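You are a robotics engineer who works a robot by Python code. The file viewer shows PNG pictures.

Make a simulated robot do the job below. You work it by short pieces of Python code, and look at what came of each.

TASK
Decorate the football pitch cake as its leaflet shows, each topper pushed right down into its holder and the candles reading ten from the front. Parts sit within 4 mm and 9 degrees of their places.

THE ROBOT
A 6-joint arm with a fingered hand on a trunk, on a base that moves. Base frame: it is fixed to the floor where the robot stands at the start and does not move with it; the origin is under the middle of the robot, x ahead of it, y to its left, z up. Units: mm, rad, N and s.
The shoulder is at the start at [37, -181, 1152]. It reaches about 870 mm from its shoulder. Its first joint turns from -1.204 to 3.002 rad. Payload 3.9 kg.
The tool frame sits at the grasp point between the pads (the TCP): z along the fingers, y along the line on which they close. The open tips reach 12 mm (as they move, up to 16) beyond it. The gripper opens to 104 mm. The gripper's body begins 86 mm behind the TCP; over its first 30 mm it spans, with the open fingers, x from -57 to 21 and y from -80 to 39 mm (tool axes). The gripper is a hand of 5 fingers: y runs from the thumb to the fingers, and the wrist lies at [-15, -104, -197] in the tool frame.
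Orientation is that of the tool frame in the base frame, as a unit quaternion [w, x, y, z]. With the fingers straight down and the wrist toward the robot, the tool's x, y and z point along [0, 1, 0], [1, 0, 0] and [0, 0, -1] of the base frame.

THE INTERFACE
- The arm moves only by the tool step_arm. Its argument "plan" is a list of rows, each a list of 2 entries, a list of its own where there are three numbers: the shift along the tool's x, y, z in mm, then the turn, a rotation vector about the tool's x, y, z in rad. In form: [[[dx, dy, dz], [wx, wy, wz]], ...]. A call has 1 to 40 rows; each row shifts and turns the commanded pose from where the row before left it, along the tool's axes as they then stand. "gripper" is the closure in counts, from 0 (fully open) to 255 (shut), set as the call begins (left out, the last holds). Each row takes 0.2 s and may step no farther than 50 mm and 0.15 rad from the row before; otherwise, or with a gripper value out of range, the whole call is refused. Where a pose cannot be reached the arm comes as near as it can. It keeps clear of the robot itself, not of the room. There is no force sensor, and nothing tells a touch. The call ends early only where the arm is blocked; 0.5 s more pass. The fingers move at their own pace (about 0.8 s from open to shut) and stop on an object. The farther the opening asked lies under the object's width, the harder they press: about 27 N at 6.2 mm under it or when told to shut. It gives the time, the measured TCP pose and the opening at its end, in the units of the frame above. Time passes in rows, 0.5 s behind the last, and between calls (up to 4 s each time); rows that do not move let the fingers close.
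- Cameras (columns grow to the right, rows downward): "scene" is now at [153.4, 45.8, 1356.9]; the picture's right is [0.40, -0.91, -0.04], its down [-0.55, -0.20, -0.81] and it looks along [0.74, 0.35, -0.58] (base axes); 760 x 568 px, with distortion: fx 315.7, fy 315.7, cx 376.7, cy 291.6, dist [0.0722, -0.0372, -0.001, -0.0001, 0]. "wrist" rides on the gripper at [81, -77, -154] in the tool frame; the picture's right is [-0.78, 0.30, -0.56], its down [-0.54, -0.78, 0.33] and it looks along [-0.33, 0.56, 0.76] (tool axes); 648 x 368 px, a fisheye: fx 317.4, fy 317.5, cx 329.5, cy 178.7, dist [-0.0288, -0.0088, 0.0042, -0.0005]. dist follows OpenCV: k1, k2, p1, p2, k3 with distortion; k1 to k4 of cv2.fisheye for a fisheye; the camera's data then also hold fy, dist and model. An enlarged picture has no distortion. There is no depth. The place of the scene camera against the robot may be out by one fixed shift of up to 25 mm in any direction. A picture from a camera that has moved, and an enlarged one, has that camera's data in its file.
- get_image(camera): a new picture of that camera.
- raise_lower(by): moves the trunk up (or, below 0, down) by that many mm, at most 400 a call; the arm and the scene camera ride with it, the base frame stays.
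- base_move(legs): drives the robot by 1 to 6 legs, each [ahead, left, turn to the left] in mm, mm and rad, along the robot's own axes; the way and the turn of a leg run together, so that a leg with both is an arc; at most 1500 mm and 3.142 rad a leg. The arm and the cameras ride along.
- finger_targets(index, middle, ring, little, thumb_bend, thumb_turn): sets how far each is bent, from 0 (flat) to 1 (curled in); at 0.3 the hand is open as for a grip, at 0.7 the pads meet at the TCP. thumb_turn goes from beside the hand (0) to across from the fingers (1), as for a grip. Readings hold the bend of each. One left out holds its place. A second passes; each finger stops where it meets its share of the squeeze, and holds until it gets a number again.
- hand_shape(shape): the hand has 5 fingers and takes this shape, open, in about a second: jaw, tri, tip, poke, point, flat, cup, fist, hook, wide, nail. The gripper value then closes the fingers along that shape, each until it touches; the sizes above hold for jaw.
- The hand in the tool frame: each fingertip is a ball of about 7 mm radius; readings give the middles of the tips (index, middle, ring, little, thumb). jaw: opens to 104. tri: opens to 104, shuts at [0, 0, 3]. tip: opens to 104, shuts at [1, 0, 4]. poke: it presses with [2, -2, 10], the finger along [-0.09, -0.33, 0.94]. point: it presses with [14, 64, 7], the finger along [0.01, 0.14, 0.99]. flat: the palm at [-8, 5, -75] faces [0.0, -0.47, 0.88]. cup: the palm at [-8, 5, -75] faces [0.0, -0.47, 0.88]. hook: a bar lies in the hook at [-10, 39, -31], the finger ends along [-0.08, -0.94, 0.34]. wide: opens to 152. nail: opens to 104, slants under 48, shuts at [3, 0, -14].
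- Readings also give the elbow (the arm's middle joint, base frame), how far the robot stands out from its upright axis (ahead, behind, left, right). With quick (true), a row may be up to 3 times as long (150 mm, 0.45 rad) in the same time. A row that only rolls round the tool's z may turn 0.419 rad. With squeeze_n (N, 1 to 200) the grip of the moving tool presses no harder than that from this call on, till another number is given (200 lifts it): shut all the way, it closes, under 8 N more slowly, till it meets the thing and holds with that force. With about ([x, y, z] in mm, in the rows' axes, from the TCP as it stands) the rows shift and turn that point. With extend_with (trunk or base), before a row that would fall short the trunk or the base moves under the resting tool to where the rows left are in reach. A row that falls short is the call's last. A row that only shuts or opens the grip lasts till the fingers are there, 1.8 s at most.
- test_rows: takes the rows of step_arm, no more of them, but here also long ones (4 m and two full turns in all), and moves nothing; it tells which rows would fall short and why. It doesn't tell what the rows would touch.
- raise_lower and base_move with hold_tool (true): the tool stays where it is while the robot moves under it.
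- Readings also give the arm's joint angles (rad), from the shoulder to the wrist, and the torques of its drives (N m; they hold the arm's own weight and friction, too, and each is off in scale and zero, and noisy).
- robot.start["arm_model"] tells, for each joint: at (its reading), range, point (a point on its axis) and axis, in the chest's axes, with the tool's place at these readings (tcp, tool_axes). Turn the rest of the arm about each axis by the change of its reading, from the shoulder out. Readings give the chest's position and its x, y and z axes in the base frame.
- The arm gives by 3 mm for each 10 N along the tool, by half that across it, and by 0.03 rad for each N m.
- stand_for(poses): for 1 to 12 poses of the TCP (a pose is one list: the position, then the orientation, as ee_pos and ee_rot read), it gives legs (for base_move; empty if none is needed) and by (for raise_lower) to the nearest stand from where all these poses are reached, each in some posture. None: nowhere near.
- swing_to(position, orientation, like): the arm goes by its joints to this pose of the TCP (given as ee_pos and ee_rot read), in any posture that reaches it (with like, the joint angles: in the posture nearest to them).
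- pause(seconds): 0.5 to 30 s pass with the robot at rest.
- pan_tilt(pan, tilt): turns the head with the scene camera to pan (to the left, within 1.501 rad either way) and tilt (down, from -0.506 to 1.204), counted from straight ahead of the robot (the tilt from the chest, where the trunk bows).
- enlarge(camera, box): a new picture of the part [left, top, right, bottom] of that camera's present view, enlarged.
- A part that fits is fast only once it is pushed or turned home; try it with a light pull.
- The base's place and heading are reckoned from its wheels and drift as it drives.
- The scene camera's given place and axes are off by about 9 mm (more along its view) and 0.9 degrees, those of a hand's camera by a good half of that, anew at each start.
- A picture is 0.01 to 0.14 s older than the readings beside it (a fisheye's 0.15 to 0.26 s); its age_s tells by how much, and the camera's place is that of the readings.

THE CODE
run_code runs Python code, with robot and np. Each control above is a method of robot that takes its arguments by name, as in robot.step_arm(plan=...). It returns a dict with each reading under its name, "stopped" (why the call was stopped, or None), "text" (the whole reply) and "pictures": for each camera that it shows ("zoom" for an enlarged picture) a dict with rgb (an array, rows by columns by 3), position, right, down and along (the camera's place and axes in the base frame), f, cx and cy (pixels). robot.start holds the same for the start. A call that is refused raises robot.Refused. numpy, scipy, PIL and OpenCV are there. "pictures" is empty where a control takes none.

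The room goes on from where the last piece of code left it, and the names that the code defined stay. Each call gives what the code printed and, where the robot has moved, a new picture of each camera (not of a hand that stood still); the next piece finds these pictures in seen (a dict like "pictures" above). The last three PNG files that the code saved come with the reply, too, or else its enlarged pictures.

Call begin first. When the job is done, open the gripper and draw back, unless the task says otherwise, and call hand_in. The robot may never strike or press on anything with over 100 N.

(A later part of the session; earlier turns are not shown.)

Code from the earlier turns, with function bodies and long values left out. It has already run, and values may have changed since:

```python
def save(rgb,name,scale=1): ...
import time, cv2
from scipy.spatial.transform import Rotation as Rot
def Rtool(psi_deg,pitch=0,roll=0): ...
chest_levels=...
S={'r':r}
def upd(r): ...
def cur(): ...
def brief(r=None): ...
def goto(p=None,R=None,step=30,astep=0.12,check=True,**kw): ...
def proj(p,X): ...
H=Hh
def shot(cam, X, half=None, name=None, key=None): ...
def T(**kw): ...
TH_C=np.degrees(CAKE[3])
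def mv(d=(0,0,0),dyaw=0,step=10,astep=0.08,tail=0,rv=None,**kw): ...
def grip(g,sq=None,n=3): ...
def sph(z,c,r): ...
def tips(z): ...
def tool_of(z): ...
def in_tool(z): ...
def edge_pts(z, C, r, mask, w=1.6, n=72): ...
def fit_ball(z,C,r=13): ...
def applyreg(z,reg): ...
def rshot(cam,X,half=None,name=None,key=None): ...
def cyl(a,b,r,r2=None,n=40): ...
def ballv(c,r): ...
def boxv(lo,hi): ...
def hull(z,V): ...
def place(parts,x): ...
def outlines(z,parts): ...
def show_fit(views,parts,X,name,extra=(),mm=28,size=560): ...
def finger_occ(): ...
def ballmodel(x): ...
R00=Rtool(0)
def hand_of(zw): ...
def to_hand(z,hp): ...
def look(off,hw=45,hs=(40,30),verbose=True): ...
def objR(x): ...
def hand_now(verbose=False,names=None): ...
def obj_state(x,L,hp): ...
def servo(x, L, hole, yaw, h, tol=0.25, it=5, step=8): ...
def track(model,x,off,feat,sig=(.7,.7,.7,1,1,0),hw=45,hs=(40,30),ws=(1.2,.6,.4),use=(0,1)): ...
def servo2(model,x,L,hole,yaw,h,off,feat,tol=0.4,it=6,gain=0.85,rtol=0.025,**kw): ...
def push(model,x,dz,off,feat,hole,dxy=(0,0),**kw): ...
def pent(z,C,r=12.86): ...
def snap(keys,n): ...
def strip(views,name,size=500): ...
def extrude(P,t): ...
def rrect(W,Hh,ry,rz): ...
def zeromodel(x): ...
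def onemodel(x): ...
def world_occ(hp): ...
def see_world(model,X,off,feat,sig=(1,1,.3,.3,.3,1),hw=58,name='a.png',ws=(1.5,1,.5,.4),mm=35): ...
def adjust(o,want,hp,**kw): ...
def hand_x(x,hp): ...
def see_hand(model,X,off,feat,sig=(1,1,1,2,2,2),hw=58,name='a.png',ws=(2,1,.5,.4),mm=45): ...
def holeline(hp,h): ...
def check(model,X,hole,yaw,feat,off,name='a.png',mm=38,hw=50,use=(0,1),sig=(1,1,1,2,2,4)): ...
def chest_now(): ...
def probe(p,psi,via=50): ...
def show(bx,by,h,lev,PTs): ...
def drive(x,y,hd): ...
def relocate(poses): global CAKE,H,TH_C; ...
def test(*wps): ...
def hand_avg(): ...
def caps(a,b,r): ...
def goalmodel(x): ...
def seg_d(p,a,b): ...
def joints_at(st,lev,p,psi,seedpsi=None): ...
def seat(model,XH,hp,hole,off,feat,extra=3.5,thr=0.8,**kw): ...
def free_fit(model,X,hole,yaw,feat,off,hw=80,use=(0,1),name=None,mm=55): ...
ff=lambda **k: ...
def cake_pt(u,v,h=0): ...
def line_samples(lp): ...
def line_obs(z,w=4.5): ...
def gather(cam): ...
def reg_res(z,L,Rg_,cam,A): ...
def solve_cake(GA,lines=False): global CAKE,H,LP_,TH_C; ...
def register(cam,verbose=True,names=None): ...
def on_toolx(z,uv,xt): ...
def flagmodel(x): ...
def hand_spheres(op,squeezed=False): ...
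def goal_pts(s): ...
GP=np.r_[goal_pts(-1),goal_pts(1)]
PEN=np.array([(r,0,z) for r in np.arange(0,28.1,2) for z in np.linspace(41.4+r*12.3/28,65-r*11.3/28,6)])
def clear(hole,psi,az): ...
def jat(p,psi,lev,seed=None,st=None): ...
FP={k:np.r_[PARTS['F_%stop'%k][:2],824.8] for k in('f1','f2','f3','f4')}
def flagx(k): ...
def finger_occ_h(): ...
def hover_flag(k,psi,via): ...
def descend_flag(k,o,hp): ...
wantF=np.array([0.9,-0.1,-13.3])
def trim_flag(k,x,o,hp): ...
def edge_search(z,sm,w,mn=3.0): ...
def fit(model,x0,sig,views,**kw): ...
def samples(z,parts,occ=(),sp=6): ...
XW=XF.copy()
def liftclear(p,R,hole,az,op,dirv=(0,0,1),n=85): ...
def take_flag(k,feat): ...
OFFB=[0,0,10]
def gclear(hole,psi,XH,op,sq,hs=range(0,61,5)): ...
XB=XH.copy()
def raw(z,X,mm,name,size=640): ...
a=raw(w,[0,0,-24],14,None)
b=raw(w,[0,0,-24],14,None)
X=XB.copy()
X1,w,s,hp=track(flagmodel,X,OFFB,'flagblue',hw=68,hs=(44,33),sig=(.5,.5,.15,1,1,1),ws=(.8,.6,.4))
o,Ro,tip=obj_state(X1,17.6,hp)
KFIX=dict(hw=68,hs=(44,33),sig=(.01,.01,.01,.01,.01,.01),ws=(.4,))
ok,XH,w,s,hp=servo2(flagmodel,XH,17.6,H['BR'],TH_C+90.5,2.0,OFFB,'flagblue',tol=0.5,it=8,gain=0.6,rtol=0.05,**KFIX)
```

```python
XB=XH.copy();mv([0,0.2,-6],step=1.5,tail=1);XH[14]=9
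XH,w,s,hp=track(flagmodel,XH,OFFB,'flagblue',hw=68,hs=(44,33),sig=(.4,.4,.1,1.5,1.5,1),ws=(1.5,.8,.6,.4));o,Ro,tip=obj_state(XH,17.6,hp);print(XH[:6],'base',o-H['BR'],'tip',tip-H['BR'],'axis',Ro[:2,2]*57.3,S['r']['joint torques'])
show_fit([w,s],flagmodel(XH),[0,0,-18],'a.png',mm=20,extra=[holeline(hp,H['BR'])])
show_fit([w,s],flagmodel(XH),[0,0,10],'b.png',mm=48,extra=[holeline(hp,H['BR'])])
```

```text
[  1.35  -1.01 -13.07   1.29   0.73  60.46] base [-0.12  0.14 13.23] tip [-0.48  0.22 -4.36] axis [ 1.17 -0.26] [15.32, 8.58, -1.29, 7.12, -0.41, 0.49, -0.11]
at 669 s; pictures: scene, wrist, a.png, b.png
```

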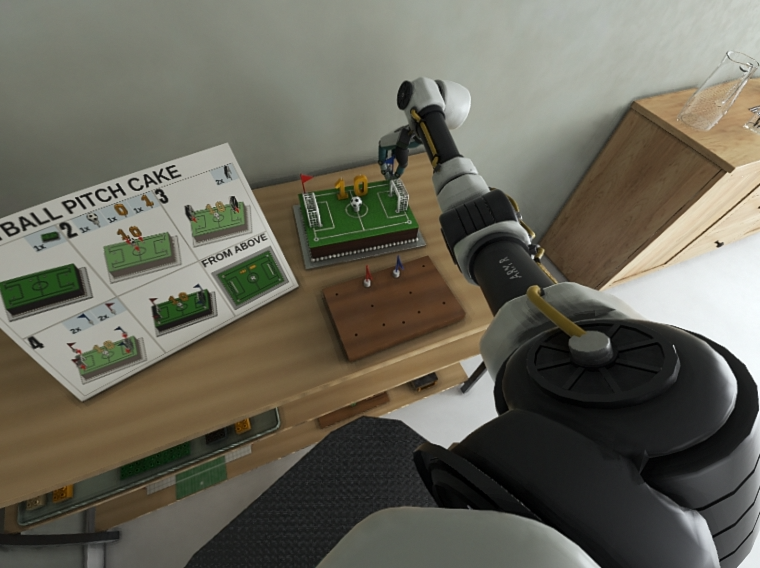

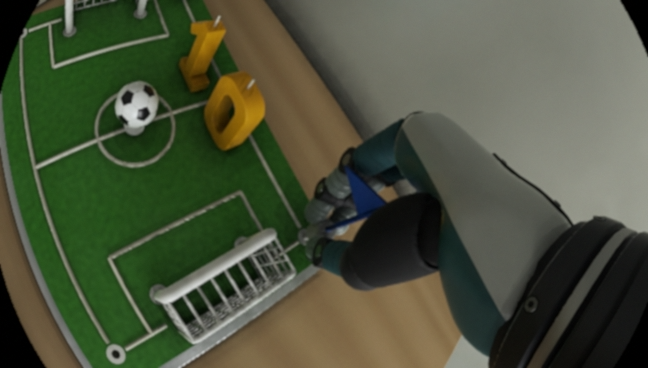

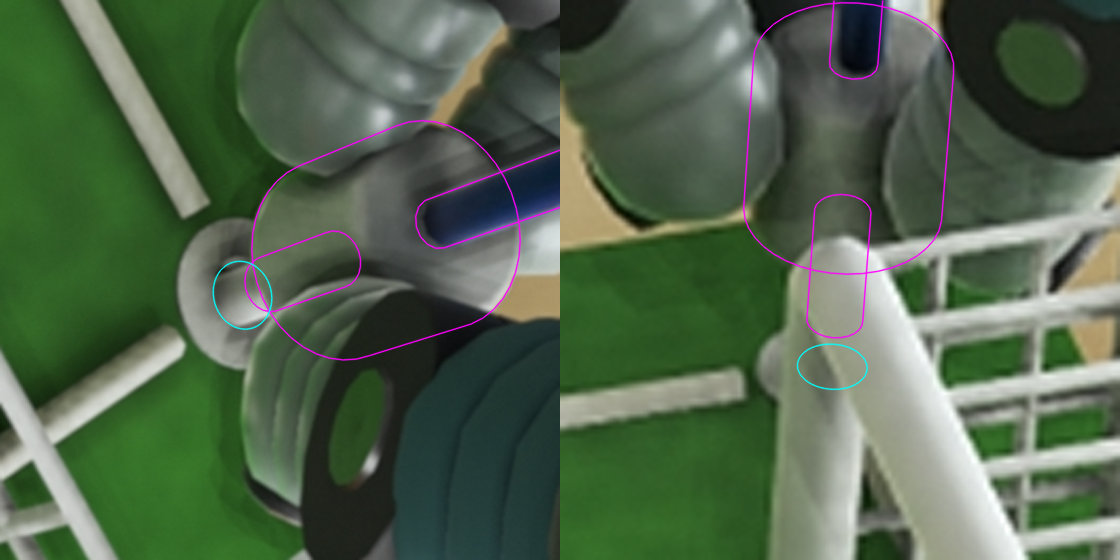

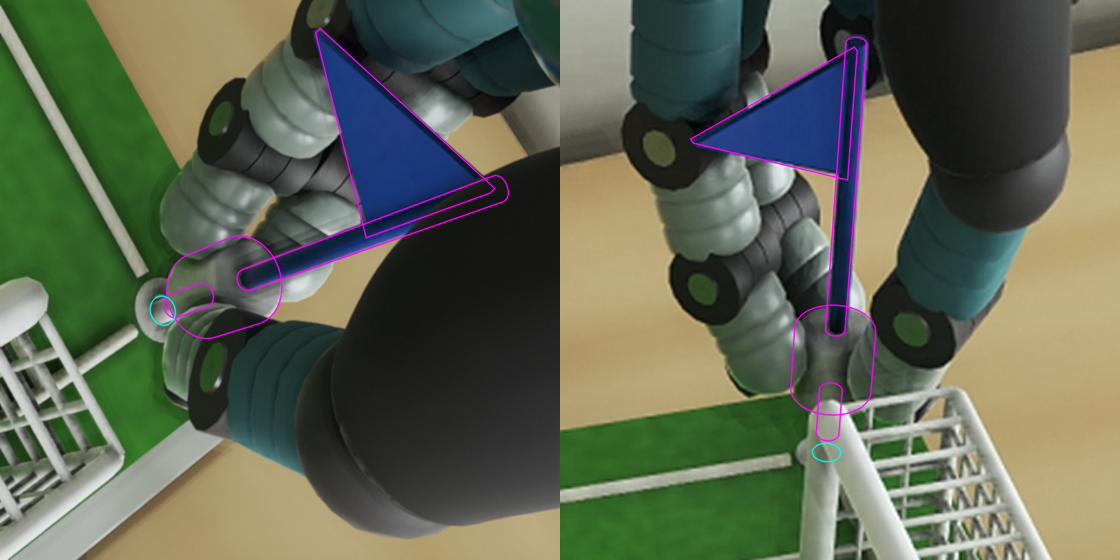

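```python
KS=dict(hw=68,hs=(44,33),sig=(.4,.4,.1,1.5,1.5,1),ws=(1.5,.8,.6,.4))
def seatf(XH,hp,hole,off,feat,K):
    X0=XH.copy();XH=XH.copy();XH[14]=0
    for i in range(5):
        o,Ro,_=obj_state(XH,0,hp);hgt=o[2]-hole[2];e=np.clip((hole-o)[:2]*0.5,-.5,.5)
        if hgt<0.9:break
        XH[:3]=X0[:3]
        XH,w,s,hp=push(flagmodel,XH,min(4.5,hgt+0.3),off,feat,hole,dxy=e,**K)
        if np.linalg.norm(XH[:2]-X0[:2])>1.8 or np.abs(XH[3:5]).max()>6.5: print('shifted');return XH,w,s,hp,False
    for dz in(2,2):
        XH[:2]=X0[:2];XH,w,s,hp=push(flagmodel,XH,dz,off,feat,hole,**K)
    return XH,w,s,hp,True
XH,w,s,hp,ok=seatf(XH,hp,H['BR'],OFFB,'flagblue',KS);print(ok)
show_fit([w,s],flagmodel(XH),[0,0,10],'b.png',mm=48,extra=[holeline(hp,H['BR'])])
```

```text
cmd -4.5 hand z 877.53 x [  1.26  -0.73 -13.16   1.23  -0.13  58.23] base [-0.28 -0.73  8.28] axis [ 0.47 -0.69] yaw 92.6 tq [15.34, 8.78, -1.18, 7.32]
cmd -4.5 hand z 872.58 x [  1.2   -0.81 -13.19   0.99   0.02  58.  ] base [-0.29  0.48  3.3 ] axis [ 0.42 -0.4 ] yaw 92.4 tq [15.44, 8.86, -1.28, 7.29]
cmd -3.601909234519826 hand z 869.49 x [  1.29  -0.85 -13.18   0.97  -0.07  58.17] base [-0.41  0.13  0.22] axis [ 0.4  -0.46] yaw 92.5 tq [15.52, 8.76, -1.08, 7.29]
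cmd -2 hand z 868.87 x [  1.59  -0.95 -13.22   0.85   0.07  59.38] base [ 0.42 -0.28 -0.44] axis [ 0.4  -0.24] yaw 93.7 tq [13.84, 7.71, -0.98, 7.08]
cmd -2 hand z 868.41 x [  1.89  -0.94 -13.18   1.08   0.15  59.73] base [ 0.48  0.   -0.86] axis [ 0.53 -0.41] yaw 94.1 tq [13.51, 7.43, -1.33, 5.72]
True
at 677 s; pictures: scene, wrist, b.png
```

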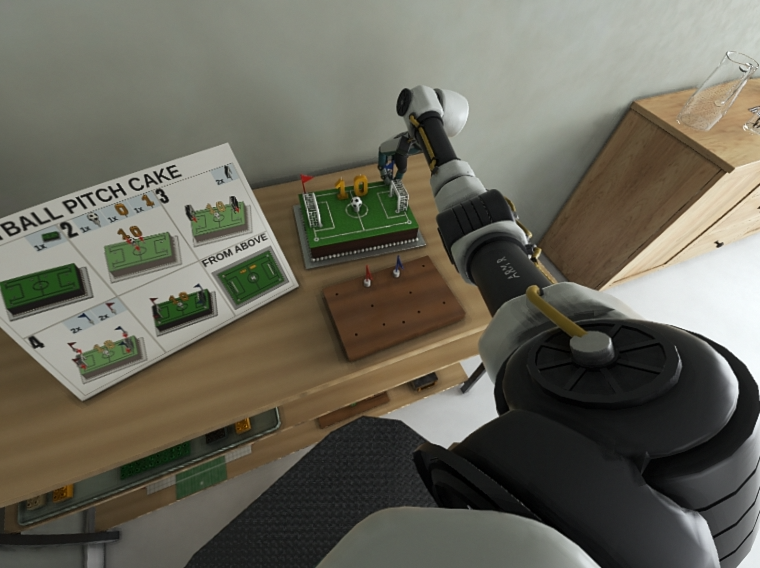

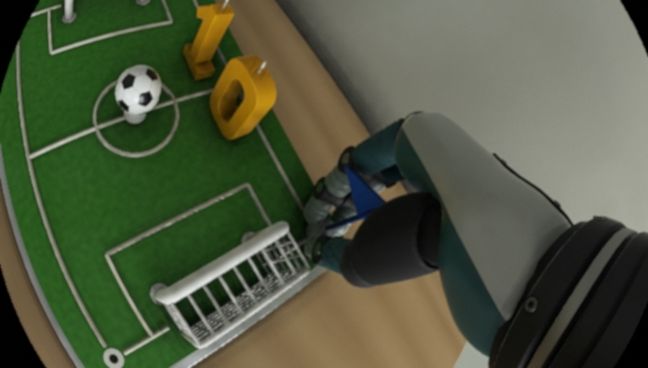

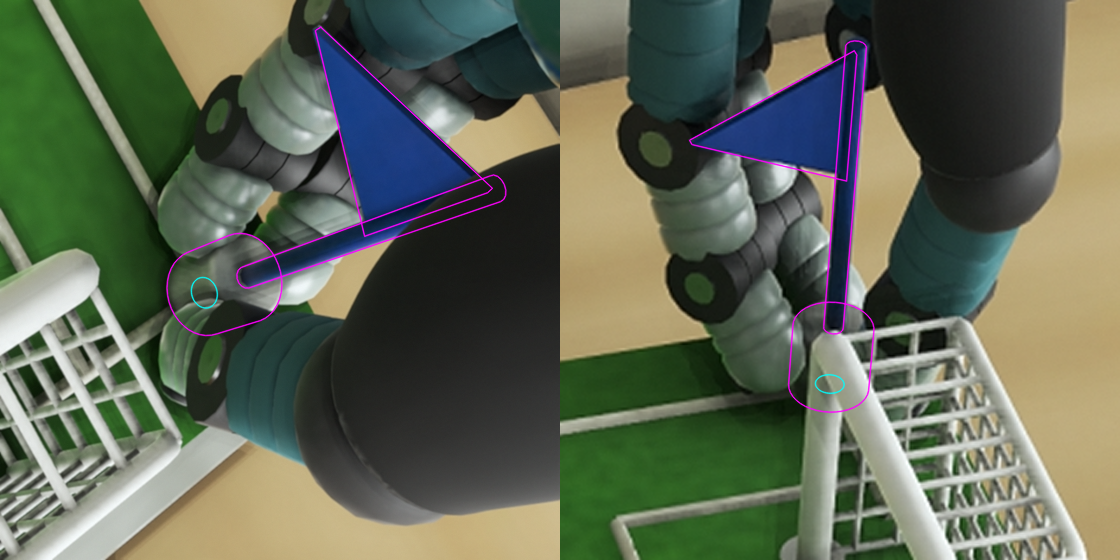

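```python
mv([0,0,2],step=1,tail=1)
grip(208,n=5)
p,R=cur();c=liftclear(p,R,H['BR'],TH_C+91,3.5);print(c)
x=check(flagmodel,XW,H['BR'],TH_C+90,'flagblue',[0,0,26],hw=62,name='b.png',mm=42)
if c.min()>2.5:
    goto(cur()[0]+[0,0,95],step=6);brief()
    xBR=check(flagmodel,XW,H['BR'],TH_C+90,'flagblue',[0,0,33],hw=50,mm=42)
```

```text
grip 17.3 [[9.4, 16.1, 4.2], [-8.7, 15.4, 4.1], [-25.2, -7.2, -55.4], [-36.2, -8.2, -61.8], [-0.1, -16.5, 3.8]] None
[[ 3.62  4.19  4.82  5.52  6.29  7.87  9.88 12.08 14.44 16.95 19.57 22.43 25.77 29.47 33.44 37.6  41.91 46.34]
 [ 6.69  6.12  6.09  5.05  3.88  2.48  0.43 -1.69 -3.14 -3.11 -3.06 -1.95  1.5   5.68 10.09 14.01 18.05 22.39]]
reg wrist 102 ['FR'] [0.28 1.22 0.78] [-0.08 -0.04  0.08] res 0.43
reg scene 172 ['FL', 'FR'] [-0.12 -0.11  0.24] [0.   0.01 0.  ] res 0.20
offset [-0.23  0.91  0.23] tilt [0.1  0.03] yaw err 3.6 inl 0.85
at 680 s; pictures: scene, wrist, b.png
```

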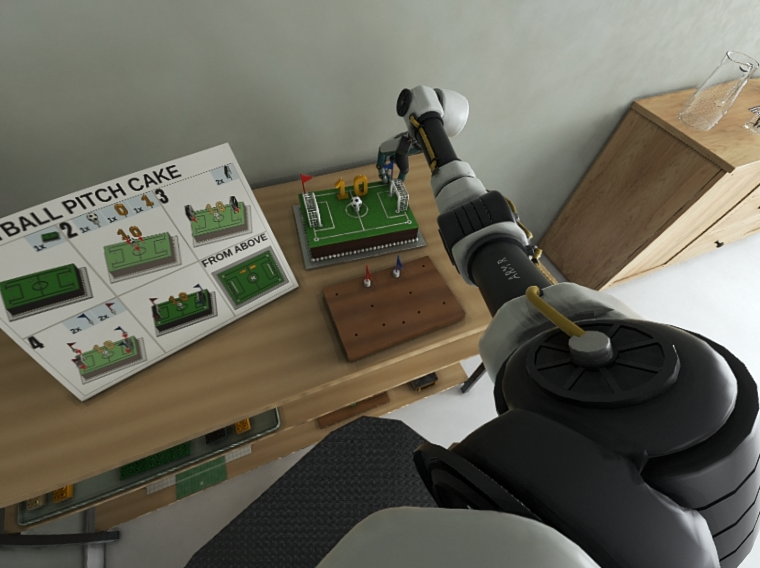

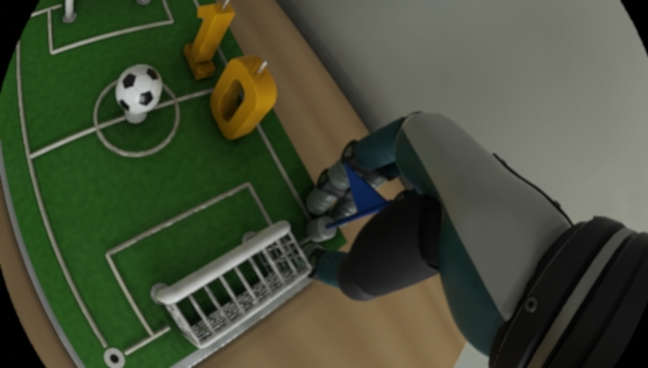

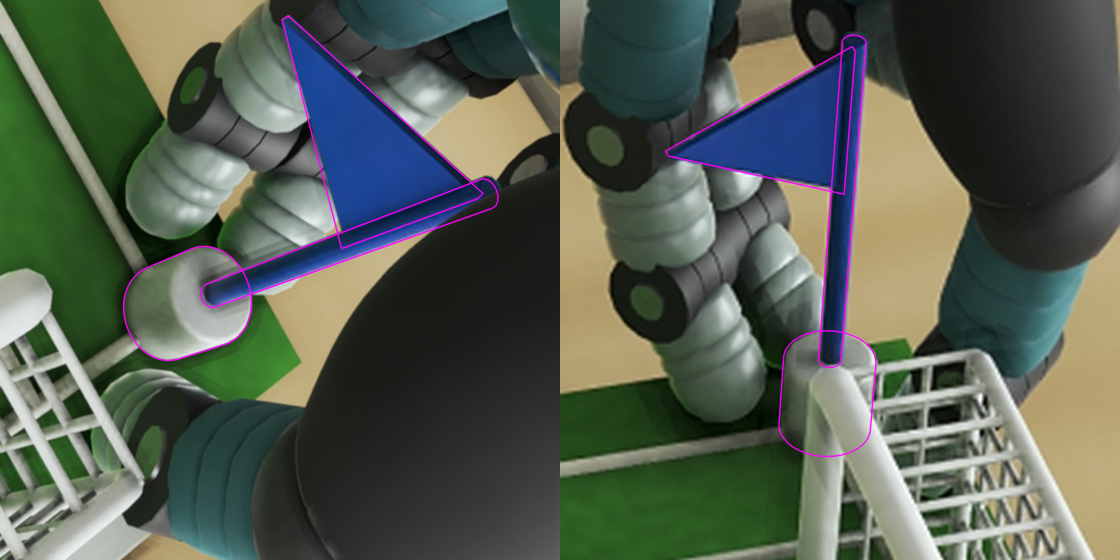

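```python
def pathclear(wps,hole,az,op,others=()):
    pen=np.vstack([PEN,np.c_[np.zeros(30),np.zeros(30),np.linspace(12,66,30)]])@Rot.from_euler('z',az,degrees=True).as_matrix().T+hole
    rad=np.r_[np.full(len(PEN),.6),np.full(30,1.8)]
    pen=np.vstack([pen,hole+np.array([[0,0,3],[0,0,6],[0,0,9.]])]);rad=np.r_[rad,7,7,7]
    G=GP[np.linalg.norm(GP[:,:2]-hole[:2],axis=1)<90]
    Sx=hand_spheres(op,False);out=[]
    for (p0,s0),(p1,s1) in zip(wps[:-1],wps[1:]):
        n=max(2,int(np.linalg.norm(p1-p0)/4)+1)
        for t in np.linspace(0,1,n):
            W=Sx[:,:3]@Rtool(s0+(s1-s0)*t).T+p0+(p1-p0)*t
            out.append([(np.linalg.norm(W[:,None]-G[None,:,:3],axis=2)-Sx[:,3:]-G[None,:,3]).min(),(np.linalg.norm(W[:,None]-pen[None],axis=2)-Sx[:,3:]-rad[None]).min()])
    return np.array(out)
hp=look(OFFB,68,(44,33),verbose=False)[2];p=hp[0];psi0=np.degrees(np.arctan2(hp[1][1,0],hp[1][0,0]));print(p,psi0,cur()[0])
best=[]
for a in(0,2,4):
  for b in(0,-4,-8,-12):
    for dps in(0,-8):
        d=hp[1]@np.array([a,b,0.])
        wps=[(p+[0,0,8],psi0),(p+d+[0,0,28],psi0+dps),(p+d+[0,0,75],psi0+dps)]
        c=pathclear(wps,H['BR'],TH_C+93,4.5);best.append((c.min().round(1),a,b,dps,c.min(0).round(1)))
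for b in sorted(best,key=lambda t:-t[0])[:10]:print(b)
```

```text
[859.   102.92 867.97] 34.35353898706723 [858.3 102.4 867.9]
(np.float64(2.8), 0, -4, -8, array([4.7, 2.8]))
(np.float64(2.8), 0, -8, 0, array([4.7, 2.8]))
(np.float64(2.8), 0, -8, -8, array([4.7, 2.8]))
(np.float64(2.8), 0, -12, 0, array([4.7, 2.8]))
(np.float64(2.8), 0, -12, -8, array([4.7, 2.8]))
(np.float64(2.8), 2, 0, -8, array([4.5, 2.8]))
(np.float64(2.8), 2, -4, 0, array([4.7, 2.8]))
(np.float64(2.8), 2, -4, -8, array([4.7, 2.8]))
(np.float64(2.8), 2, -8, 0, array([4.7, 2.8]))
(np.float64(2.8), 2, -8, -8, array([4.7, 2.8]))
at 681 s; pictures: scene, wrist, 5064_zoom.png, 5066_zoom.png, 5068_zoom.png
```

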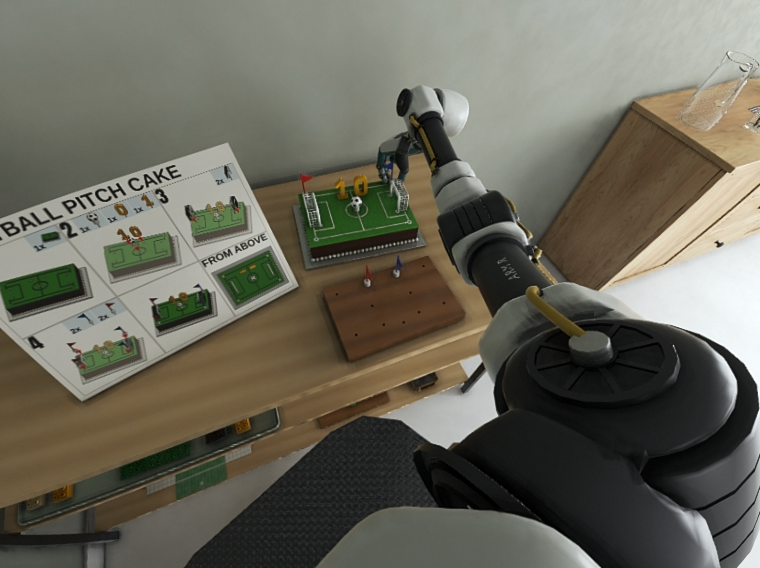

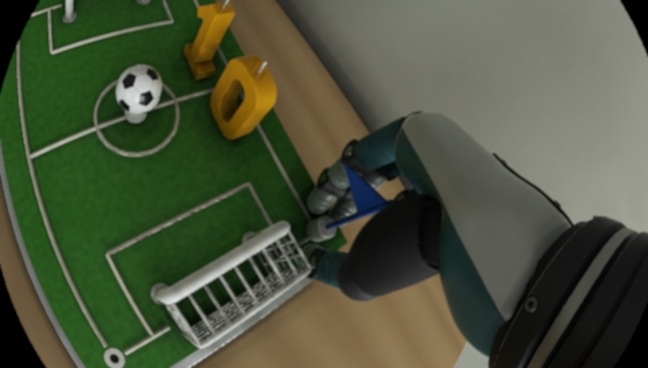

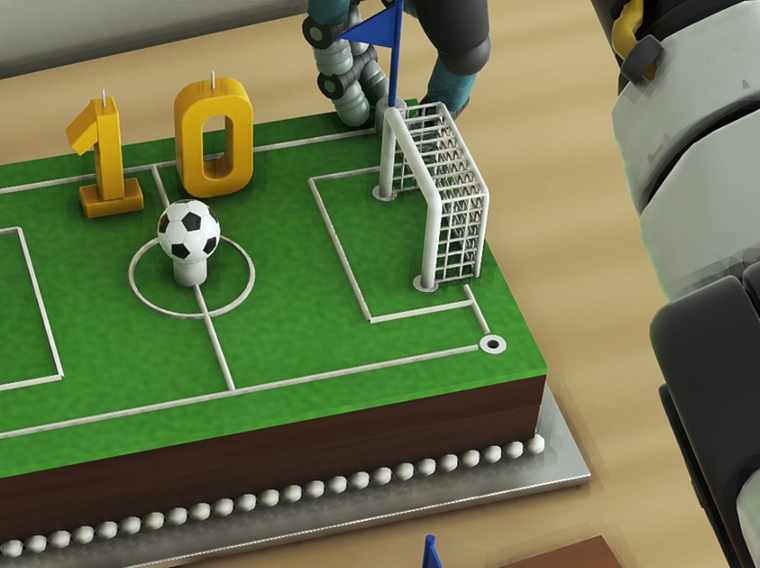

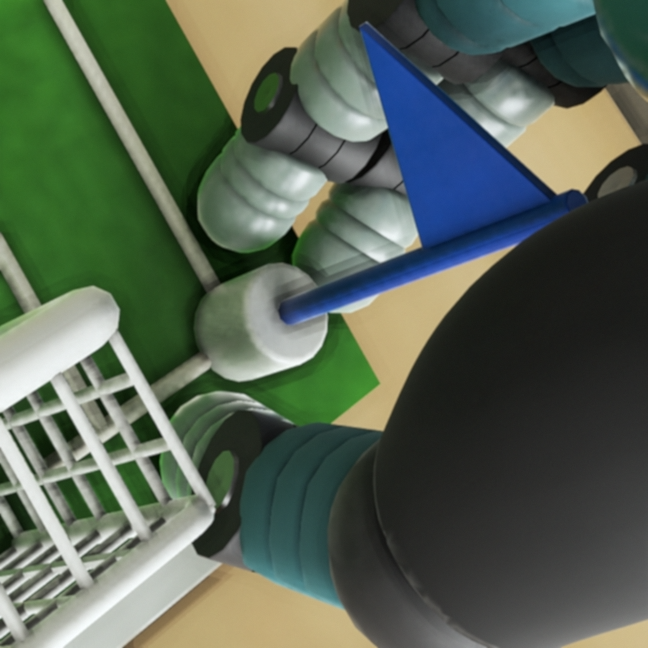

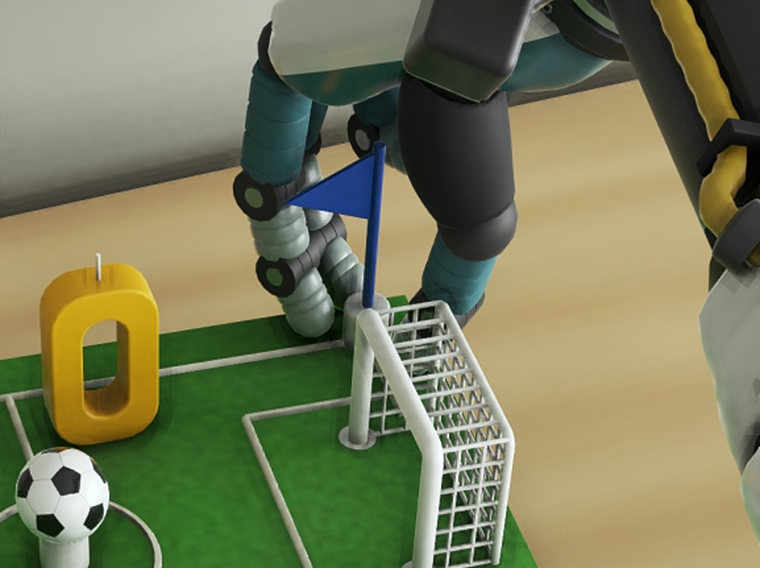

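```python
d=hp[1]@np.array([1.5,-14,0.])
print(pathclear([(p,psi0),(p+[0,0,8],psi0),(p+d+[0,0,28],psi0),(p+d+[0,0,75],psi0)],H['BR'],TH_C+93,4.5).T)
mv([0,0,8],step=3,tail=1);mv(d+[0,0,20],step=4,tail=1);goto(cur()[0]+[0,0,68],step=7);brief()
xBR=check(flagmodel,XW,H['BR'],TH_C+90,'flagblue',[0,0,33],hw=50,mm=42)
```

```text
[[ 3.83  4.22  4.7   4.7   7.52 10.14 12.92 15.64 18.66 21.9  21.9  23.26 24.74 26.33 28.02 29.81 31.69 33.79 36.21 38.88 41.77 44.84]
 [ 1.39  1.62  2.8   2.8   4.56  5.9   5.53  5.53  5.88  6.59  6.59  6.6   6.61  6.59  6.59  6.61  6.6   6.59  7.18  8.8  11.21 14.15]]
t 686.0 pos [869.2, 91.9, 964.0] psi 34.3 z [   0.3   -0.6 -100. ] open 19.4 q [0.995, 0.744, 0.0, 0.88, 0.784, -1.384, -0.578] stop None
reg wrist 117 [] [-0.08  0.76  0.47] [-0.08 -0.04  0.06] res 0.32
reg scene 174 ['FL', 'FR'] [-0.12 -0.13  0.19] [0.01 0.02 0.  ] res 0.19
offset [ 0.04  0.79 -0.19] tilt [0.19 0.19] yaw err 3.9 inl 0.90
at 687 s; pictures: scene, wrist, a.png
```

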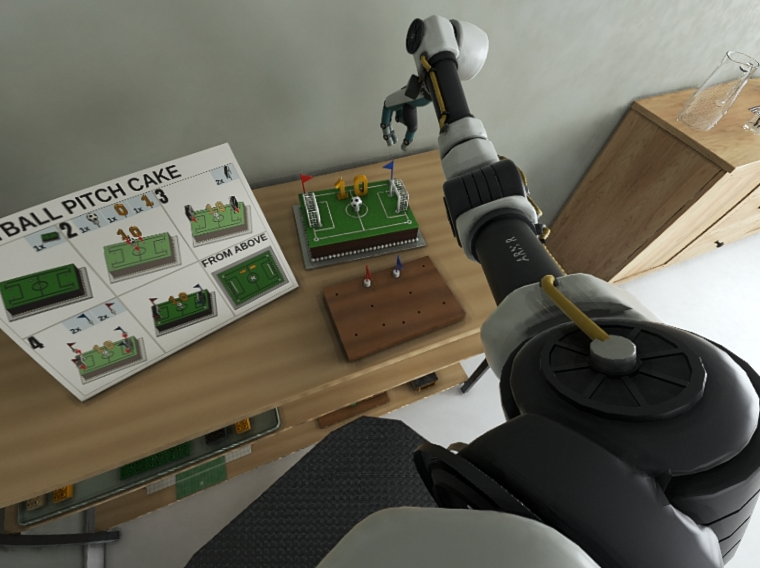

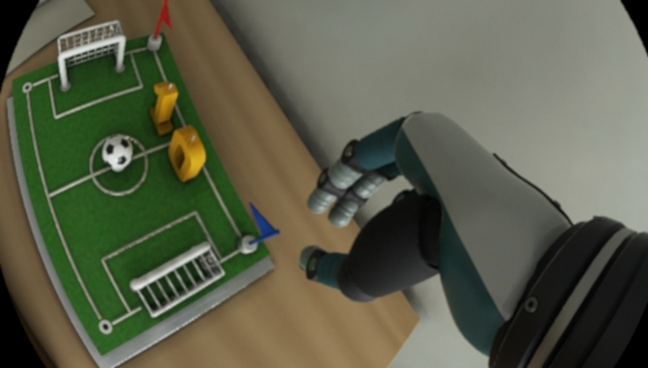

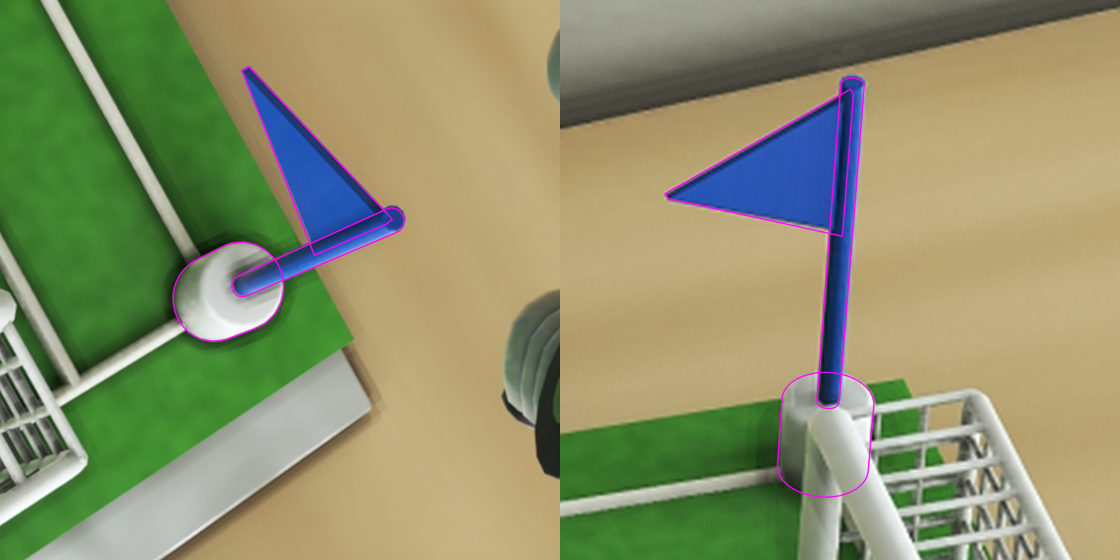

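```python
XN=np.r_[1.0,-0.6,-13.1,0,0,0]
for nm,az,psis in(('FL',TH_C-90,(115,120,125,130,135,140)),('FR',TH_C+90,(-40,-45,-51,-56,-61))):
    for psi in psis:
        yh=(az-psi+180)%360-180;pp=(188.5-yh+180)%360-180
        R=Rtool(psi);p=H[nm]-R@R00.T@XN[:3]
        Rp=Rtool(pp);pk=FP['f2']-Rp@R00.T@wantF
        pen=np.vstack([PEN])@Rot.from_euler('z',188.5,degrees=True).as_matrix().T+FP['f2'];Sx=hand_spheres(7.5,False)
        cp=min((np.linalg.norm((Sx[:,:3]@Rp.T+pk+[0,0,d])[:,None]-pen[None],axis=2)-Sx[:,3:]-.6).min() for d in range(0,70,5))
        print(nm,psi,'inhand %.0f pick %.0f'%(yh,pp),'goal',gclear(H[nm],psi,XN,0,True,[0])[0].round(1),gclear(H[nm],psi,XN,4,False,[0])[0].round(1),'pen',clear(H[nm],psi,az)[1],'pickclear %.1f'%cp,jat(p,psi,100),jat(p+[0,0,70],psi,100)[:42])
```

```text
FL 115 inhand 156 pick 32 goal 7.8 8.6 pen 0.0 pickclear 0.5 [ 0.79  0.36  1.05  0.94 -1.87 -1.53] e0 s57 el[ 456.  201. 1053.] [ 0.83  0.4   1.21  1.02 -2.   -1.37] e0 s
FL 120 inhand 151 pick 37 goal 8.1 9.8 pen 2.5 pickclear 2.2 [ 0.84  0.35  0.97  0.91 -1.91 -1.63] e0 s51 el[ 463.  210. 1063.] [ 0.87  0.38  1.14  1.   -2.01 -1.47] e11 
FL 125 inhand 146 pick 42 goal 8.6 8.4 pen 4.8 pickclear 3.9 [ 0.88  0.33  0.88  0.87 -1.94 -1.74] e0 s44 el[ 470.  220. 1074.] [ 0.91  0.36  1.07  0.96 -2.01 -1.57] e23 
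FL 130 inhand 141 pick 47 goal 6.4 5.4 pen 6.8 pickclear 5.5 [ 0.94  0.31  0.79  0.82 -1.96 -1.85] e0 s37 el[ 477.  229. 1086.] [ 0.95  0.34  1.    0.92 -2.01 -1.67] e34 
FL 135 inhand 136 pick 52 goal 4.1 2.6 pen 8.7 pickclear 7.0 [ 1.    0.29  0.68  0.76 -1.97 -1.97] e0 s28 el[ 484.  240. 1102.] [ 0.99  0.32  0.92  0.87 -2.01 -1.78] e42 
FL 140 inhand 131 pick 57 goal 2.0 -0.1 pen 10.4 pickclear 8.4 [ 1.08  0.27  0.52  0.68 -1.95 -2.1 ] e0 s16 el[ 493.  251. 1123.] [ 1.04  0.3   0.84  0.81 -2.01 -1.89] e49 
FR -40 inhand 131 pick 57 goal 3.7 1.8 pen 10.4 pickclear 8.4 [ 0.18  0.58  1.66 -0.01 -1.55  1.15] e0 s79 el[339.  69. 987.] [ 0.25  0.67  1.79  0.08 -1.73  1.14] e0 s
FR -45 inhand 136 pick 52 goal 5.2 4.1 pen 8.7 pickclear 7.0 [ 0.22  0.55  1.63 -0.06 -1.6   1.2 ] e0 s82 el[345.  82. 984.] [ 0.28  0.63  1.75  0.02 -1.78  1.17] e0 s
FR -51 inhand 142 pick 46 goal 7.6 7.2 pen 6.5 pickclear 5.2 [ 0.26  0.52  1.59 -0.11 -1.65  1.26] e0 s84 el[351.  96. 983.] [ 0.33  0.59  1.71 -0.05 -1.83  1.22] e0 s
FR -56 inhand 147 pick 41 goal 9.8 10.0 pen 4.3 pickclear 3.6 [ 0.29  0.49  1.55 -0.15 -1.69  1.32] e0 s86 el[357. 106. 982.] [ 0.36  0.55  1.67 -0.1  -1.86  1.26] e0 s
FR -61 inhand 152 pick 36 goal 12.1 12.7 pen 2.0 pickclear 1.9 [ 0.32  0.47  1.51 -0.19 -1.73  1.37] e0 s87 el[363. 117. 983.] [ 0.4   0.53  1.63 -0.15 -1.9   1.3 ] e0 s
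at 687 s; pictures: none, as the robot has not moved
```

```python
print(list(chest_levels))
goto([745,210,966],Rtool(43),step=20,astep=0.1);brief()
r=upd(robot.raise_lower(by=120,hold_tool=True));brief()
grip(195)
X=flagx('f2');Rg=Rtool(43);pg=X[:3]-Rg@R00.T@wantF
test(([660,230,950],43,8),(pg+[0,0,90],43,8),(pg,43,6))
x,hp,o=hover_flag('f2',43,[([660,230,950],43)])
```

```text
[0, -100, 100, 190, 130, 70]
t 689.5 pos [743.1, 209.1, 967.7] psi 43.0 z [   0.    -0.4 -100. ] open 19.4 q [0.464, 0.826, 0.0, 1.775, 0.965, -1.48, -0.091] stop None
t 692.0 pos [743.5, 208.6, 965.8] psi 43.0 z [   0.    -0.4 -100. ] open 19.4 q [0.33, 0.648, 0.0, 1.564, 0.819, -1.274, -0.281] stop None
grip 22.9 [[9.6, 19.1, 3.5], [-9.4, 19.1, 4.0], [-24.6, -7.1, -55.4], [-36.2, -8.2, -61.8], [0.1, -20.2, 3.5]] None
every row is in reach
t 697.6 pos [582.7, 236.7, 908.5] psi 42.8 z [   0.4   -0.2 -100. ] open 23.0 q [-0.227, 0.625, 0.0, 2.072, 0.606, -1.108, 0.012] stop None
world [583.87 235.95 824.45   0.02   0.08 188.47] inl 0.99 in hand [ -0.43  -1.82 -81.29] yaw 145.6 tilt [ 0.05 -0.12]
at 698 s; pictures: scene, wrist, a.png
```

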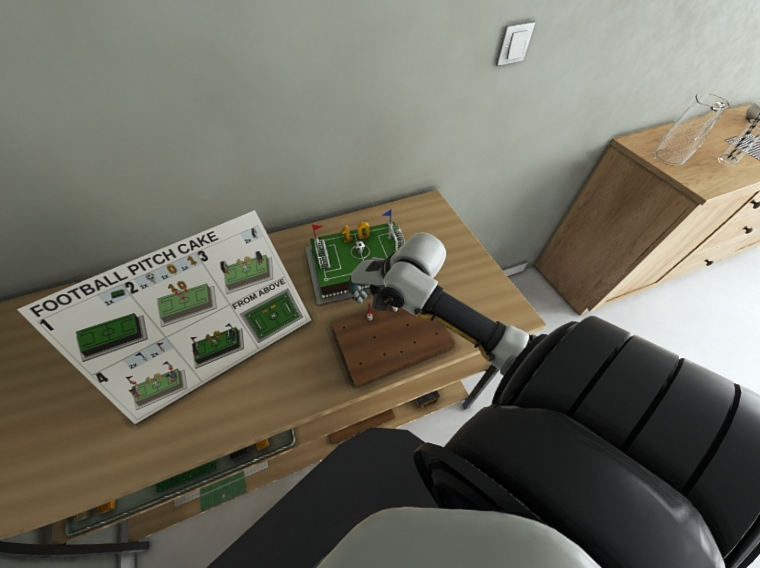

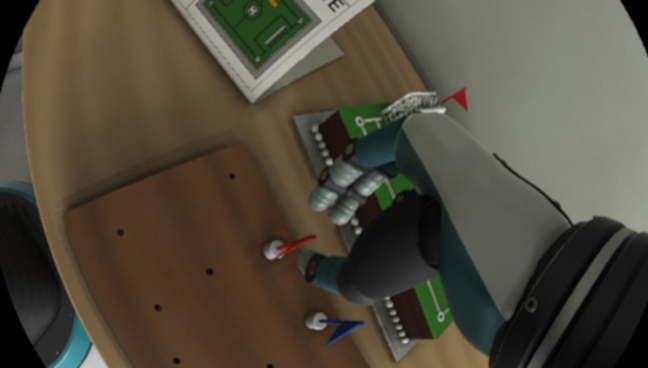

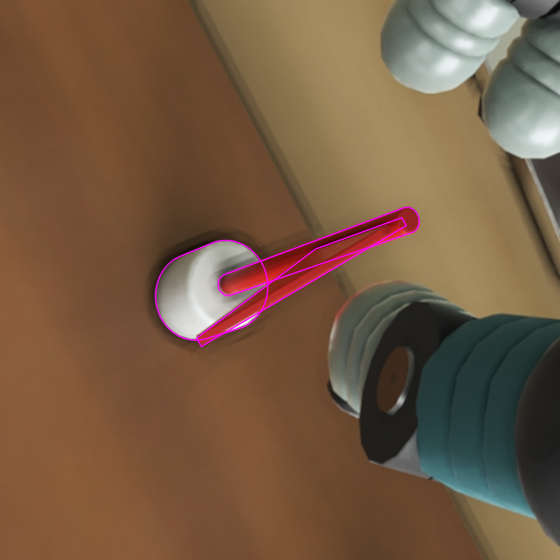

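```python
def descend2(k,o,hp,side=(1.5,4)):
    X=flagx(k);sd=np.array([side[0],side[1],0]);sg=(1.5,1.5,.3,.3,.3,3)
    adjust(o,wantF+sd-[0,0,62],hp,step=4,tail=1)
    x,hp,o=see_world(flagmodel,X,[0,0,30],None,hw=54,sig=sg,name=None,ws=(2.5,1.5,1,.5,.4))
    adjust(o,wantF+sd-[0,0,14],hp,step=5,tail=1)
    x,hp,o=see_world(flagmodel,X,[0,0,26],None,hw=58,sig=sg,name='a.png',mm=42,ws=(2.5,1.5,1,.5,.4))
    adjust(o,wantF-[0,0,6],hp,step=3,tail=1)
    x,hp,o=see_world(flagmodel,X,[0,0,22],None,hw=58,sig=sg,name=None,ws=(2.5,1.5,1,.5,.4))
    adjust(o,wantF,hp,step=2,tail=1)
    x,hp,o=see_world(flagmodel,X,[0,0,22],None,hw=58,sig=sg,name='b.png',mm=42,ws=(2.5,1.5,1,.5,.4))
    print('ee',S['r']['ee_pos'],'cam tcp',hp[0])
    return x,hp,o
x,hp,o=descend2('f2',o,hp)
```

```text
world [582.82 235.67 824.53   0.05   0.46 188.58] inl 1.00 in hand [  2.25   3.05 -77.81] yaw 145.8 tilt [ 0.25 -0.39]
world [584.28 235.19 824.51   0.12  -0.12 184.28] inl 0.97 in hand [  2.69   3.58 -27.17] yaw 141.4 tilt [-0.46  0.33]
world [583.58 234.28 824.53   0.04   0.5  183.99] inl 0.93 in hand [  1.03   0.84 -18.88] yaw 141.1 tilt [0.12 0.01]
world [584.63 235.29 824.42   0.04   0.3  184.21] inl 0.92 in hand [  1.09  -0.78 -13.8 ] yaw 141.3 tilt [0.01 0.11]
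ee [583.3, 234.8, 839.4] cam tcp [583.39 235.09 838.22]
at 706 s; pictures: scene, wrist, a.png, b.png
```

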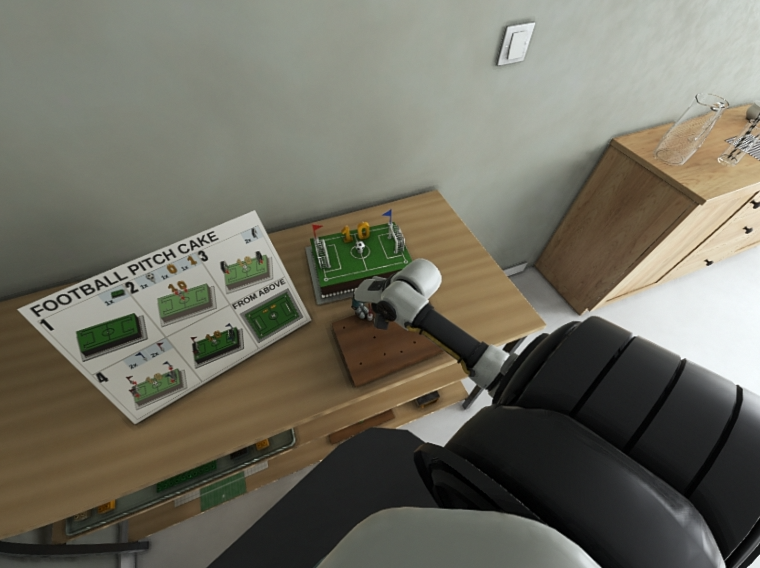

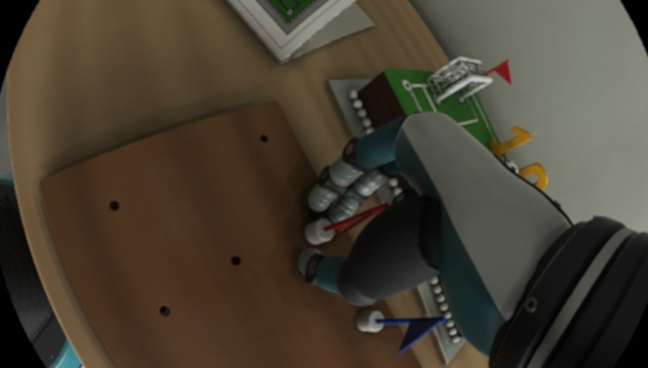

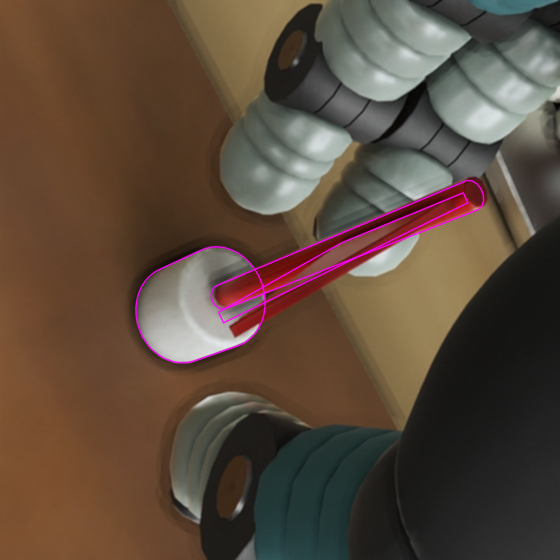

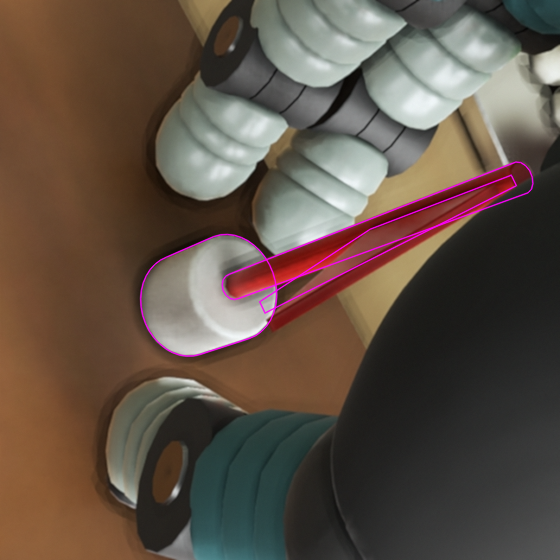

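```python
XHp=hand_x(x,hp);print(XHp[:6])
grip(255,7,n=6)
X=flagx('f2');X[:3]=x[:3]
x,hp,o=see_world(flagmodel,X,[0,0,28],'flagred',hw=64,sig=(.8,.8,.2,1.5,1.5,2),name='a.png',mm=45,ws=(1.2,.8,.5,.4))
XH=hand_x(x,hp);XH[14]=17;print(XH[:6])
if np.abs(XH[3:5]).max()<5:
    mv([0,0,24],step=3,tail=1)
    XH=see_hand(flagmodel,XH,[0,0,8],'flagred',sig=(.7,.7,.1,1.5,1.5,2),hw=66,name='b.png',mm=50,ws=(1.2,.8,.5,.4))
```

```text
[  1.09  -0.78 -13.8   -0.11   0.01 141.34]
grip 5.7 [[9.0, 7.7, 4.0], [-8.7, 9.4, 4.9], [-24.7, -6.9, -62.7], [-36.3, -7.9, -68.3], [0.1, -12.3, 3.6]] None
world [584.34 234.3  824.41  -1.75  -0.4  191.73] inl 0.83 in hand [ -0.12  -0.95 -13.77] yaw 148.9 tilt [0.74 1.87]
[ -0.12  -0.95 -13.77  -1.87   0.74 148.85]
hand [  0.57  -0.49 -13.77  -0.34  -0.25 141.75] inl 0.84
at 711 s; pictures: scene, wrist, a.png, b.png
```

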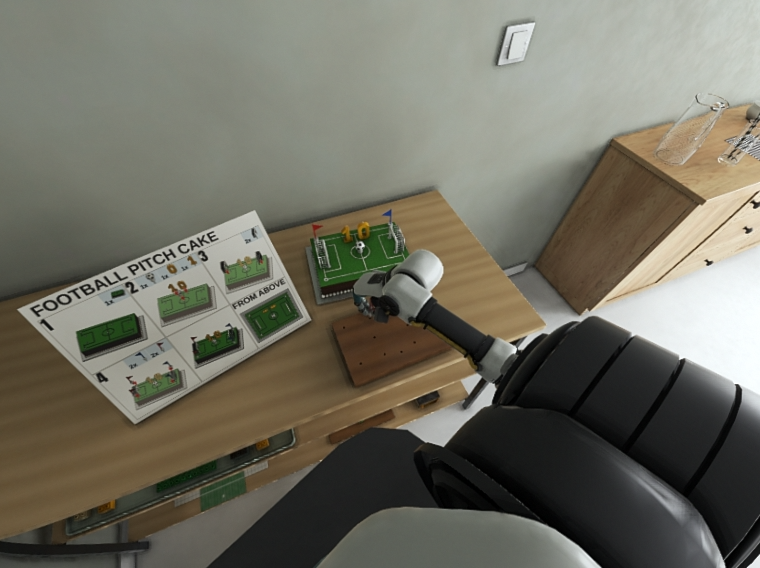

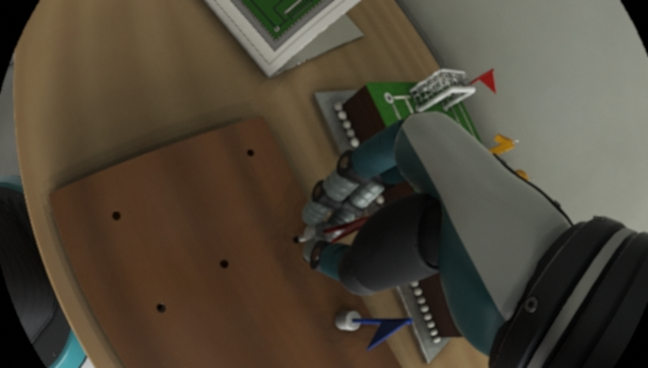

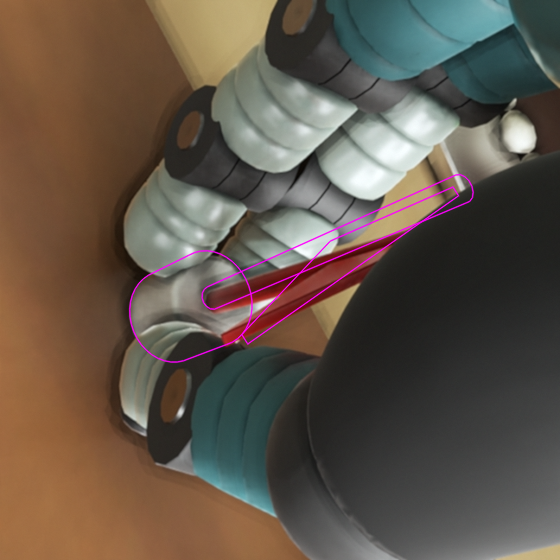

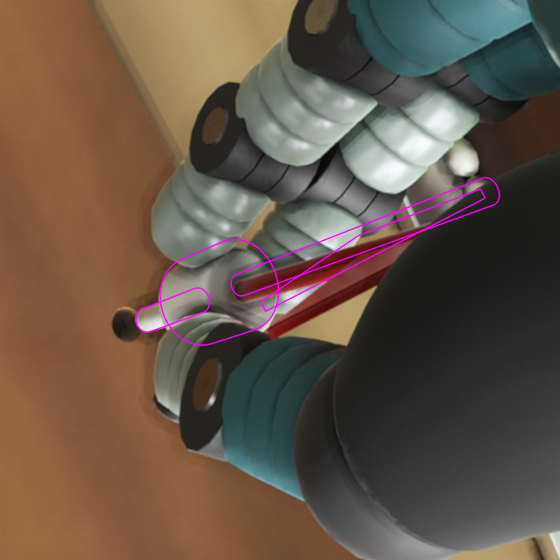

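```python
p,R=cur();z=shot('wrist',p+R@R00.T@np.array([0,0,8.]),66);z['feat']='flagred';z=to_hand(z,hand_of(z))
res=[]
for tx,ty,yw in((0,-3,146),(2,-2,146),(3,-3,146),(2,-4,144),(4,-1,146),(1,-5,142),(3,-3,142)):
    X=XH.copy();X[:6]=[-0.2,-0.9,-13.75,tx,ty,yw];sg=np.zeros(15);sg[:6]=(1,1,.1,2,2,2)
    x=fit(flagmodel,X,sg,[z],occ=finger_occ_h(),ws=(1.2,.8,.5,.4),verbose=False);print(x[:6],S['inl']);res.append((S['inl'],x))
xb_=max(res,key=lambda t:t[0])[1]
show_fit([z],flagmodel(xb_),[0,0,8],'b.png',mm=45,size=760)
```

```text
[ -0.26  -0.56 -13.75   0.2   -3.12 144.32] 0.9871794871794872
[ -0.22  -0.58 -13.75   0.41  -2.95 150.27] 0.9324324324324325
[ -0.18  -0.6  -13.75   0.62  -2.76 152.09] 0.9864864864864865
[ -0.22  -0.58 -13.75   0.39  -2.97 149.74] 0.9594594594594594
[ -0.21  -0.58 -13.75   0.48  -2.88 150.65] 0.9733333333333334
[ -0.24  -0.57 -13.75   0.32  -3.03 144.07] 0.9871794871794872
[ -0.2   -0.59 -13.75   0.55  -2.84 148.18] 0.9605263157894737
at 711 s; pictures: b.png
```

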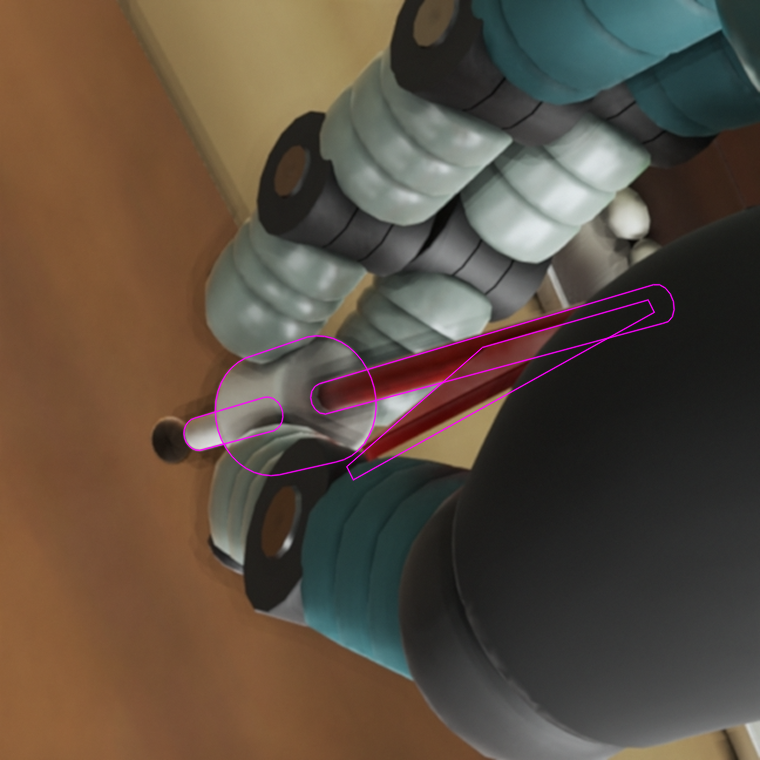

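```python
XH=xb_.copy();p=cur()[0]
test((p+[0,0,50],43,4),(p+[25,5,85],48,4),([680,248,958],70,6),([742,255,958],85,6),([742,255,930],85,3))
goto(p+[0,0,50],step=10);goto(p+[25,5,85],Rtool(48),step=14);goto([680,248,958],Rtool(70),step=18,astep=0.08);goto([742,255,958],Rtool(85),step=18,astep=0.08);goto([742,255,930],Rtool(85),step=8);brief()
w,s,hp=look(OFFB,68,(44,33))
for z in(w,s):z['feat']='flagred'
res=[]
for tx,ty,yw in((0.3,-3,146),(2,-2,146),(3,-1,144),(-1.5,-4,146)):
    X=XH.copy();X[:6]=[-0.2,-0.6,-13.75,tx,ty,yw];sg=np.zeros(15);sg[:6]=(1,1,.3,2,2,2)
    x=fit(flagmodel,X,sg,[w,s],occ=finger_occ_h(),ws=(1.5,.8,.5,.4),verbose=False);print(x[:6],S['inl']);res.append((S['inl'],x))
XH=max(res,key=lambda t:t[0])[1]
show_fit([w,s],flagmodel(XH),[0,0,10],'a.png',mm=48)
```

```text
every row is in reach
t 718.5 pos [740.9, 254.2, 930.2] psi 84.8 z [  -0.2   -0.4 -100. ] open 4.9 q [0.637, 0.506, 0.0, 1.096, 1.011, -1.546, -1.182] stop None
reg wrist 97 ['FL'] [1.15 0.76 0.26] [ 0.02 -0.06  0.05] res 0.35
reg scene 145 ['FL'] [-0.08 -0.04 -0.13] [0.   0.02 0.02] res 0.14
[ -0.39  -0.5  -13.68   1.66  -1.65 143.75] 0.9101796407185628
[ -0.38  -0.51 -13.69   1.65  -1.66 143.75] 0.9101796407185628
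[ -0.39  -0.5  -13.67   1.67  -1.65 143.72] 0.9101796407185628
[ -0.38  -0.51 -13.69   1.65  -1.65 143.75] 0.9107142857142857
at 719 s; pictures: scene, wrist, a.png
```

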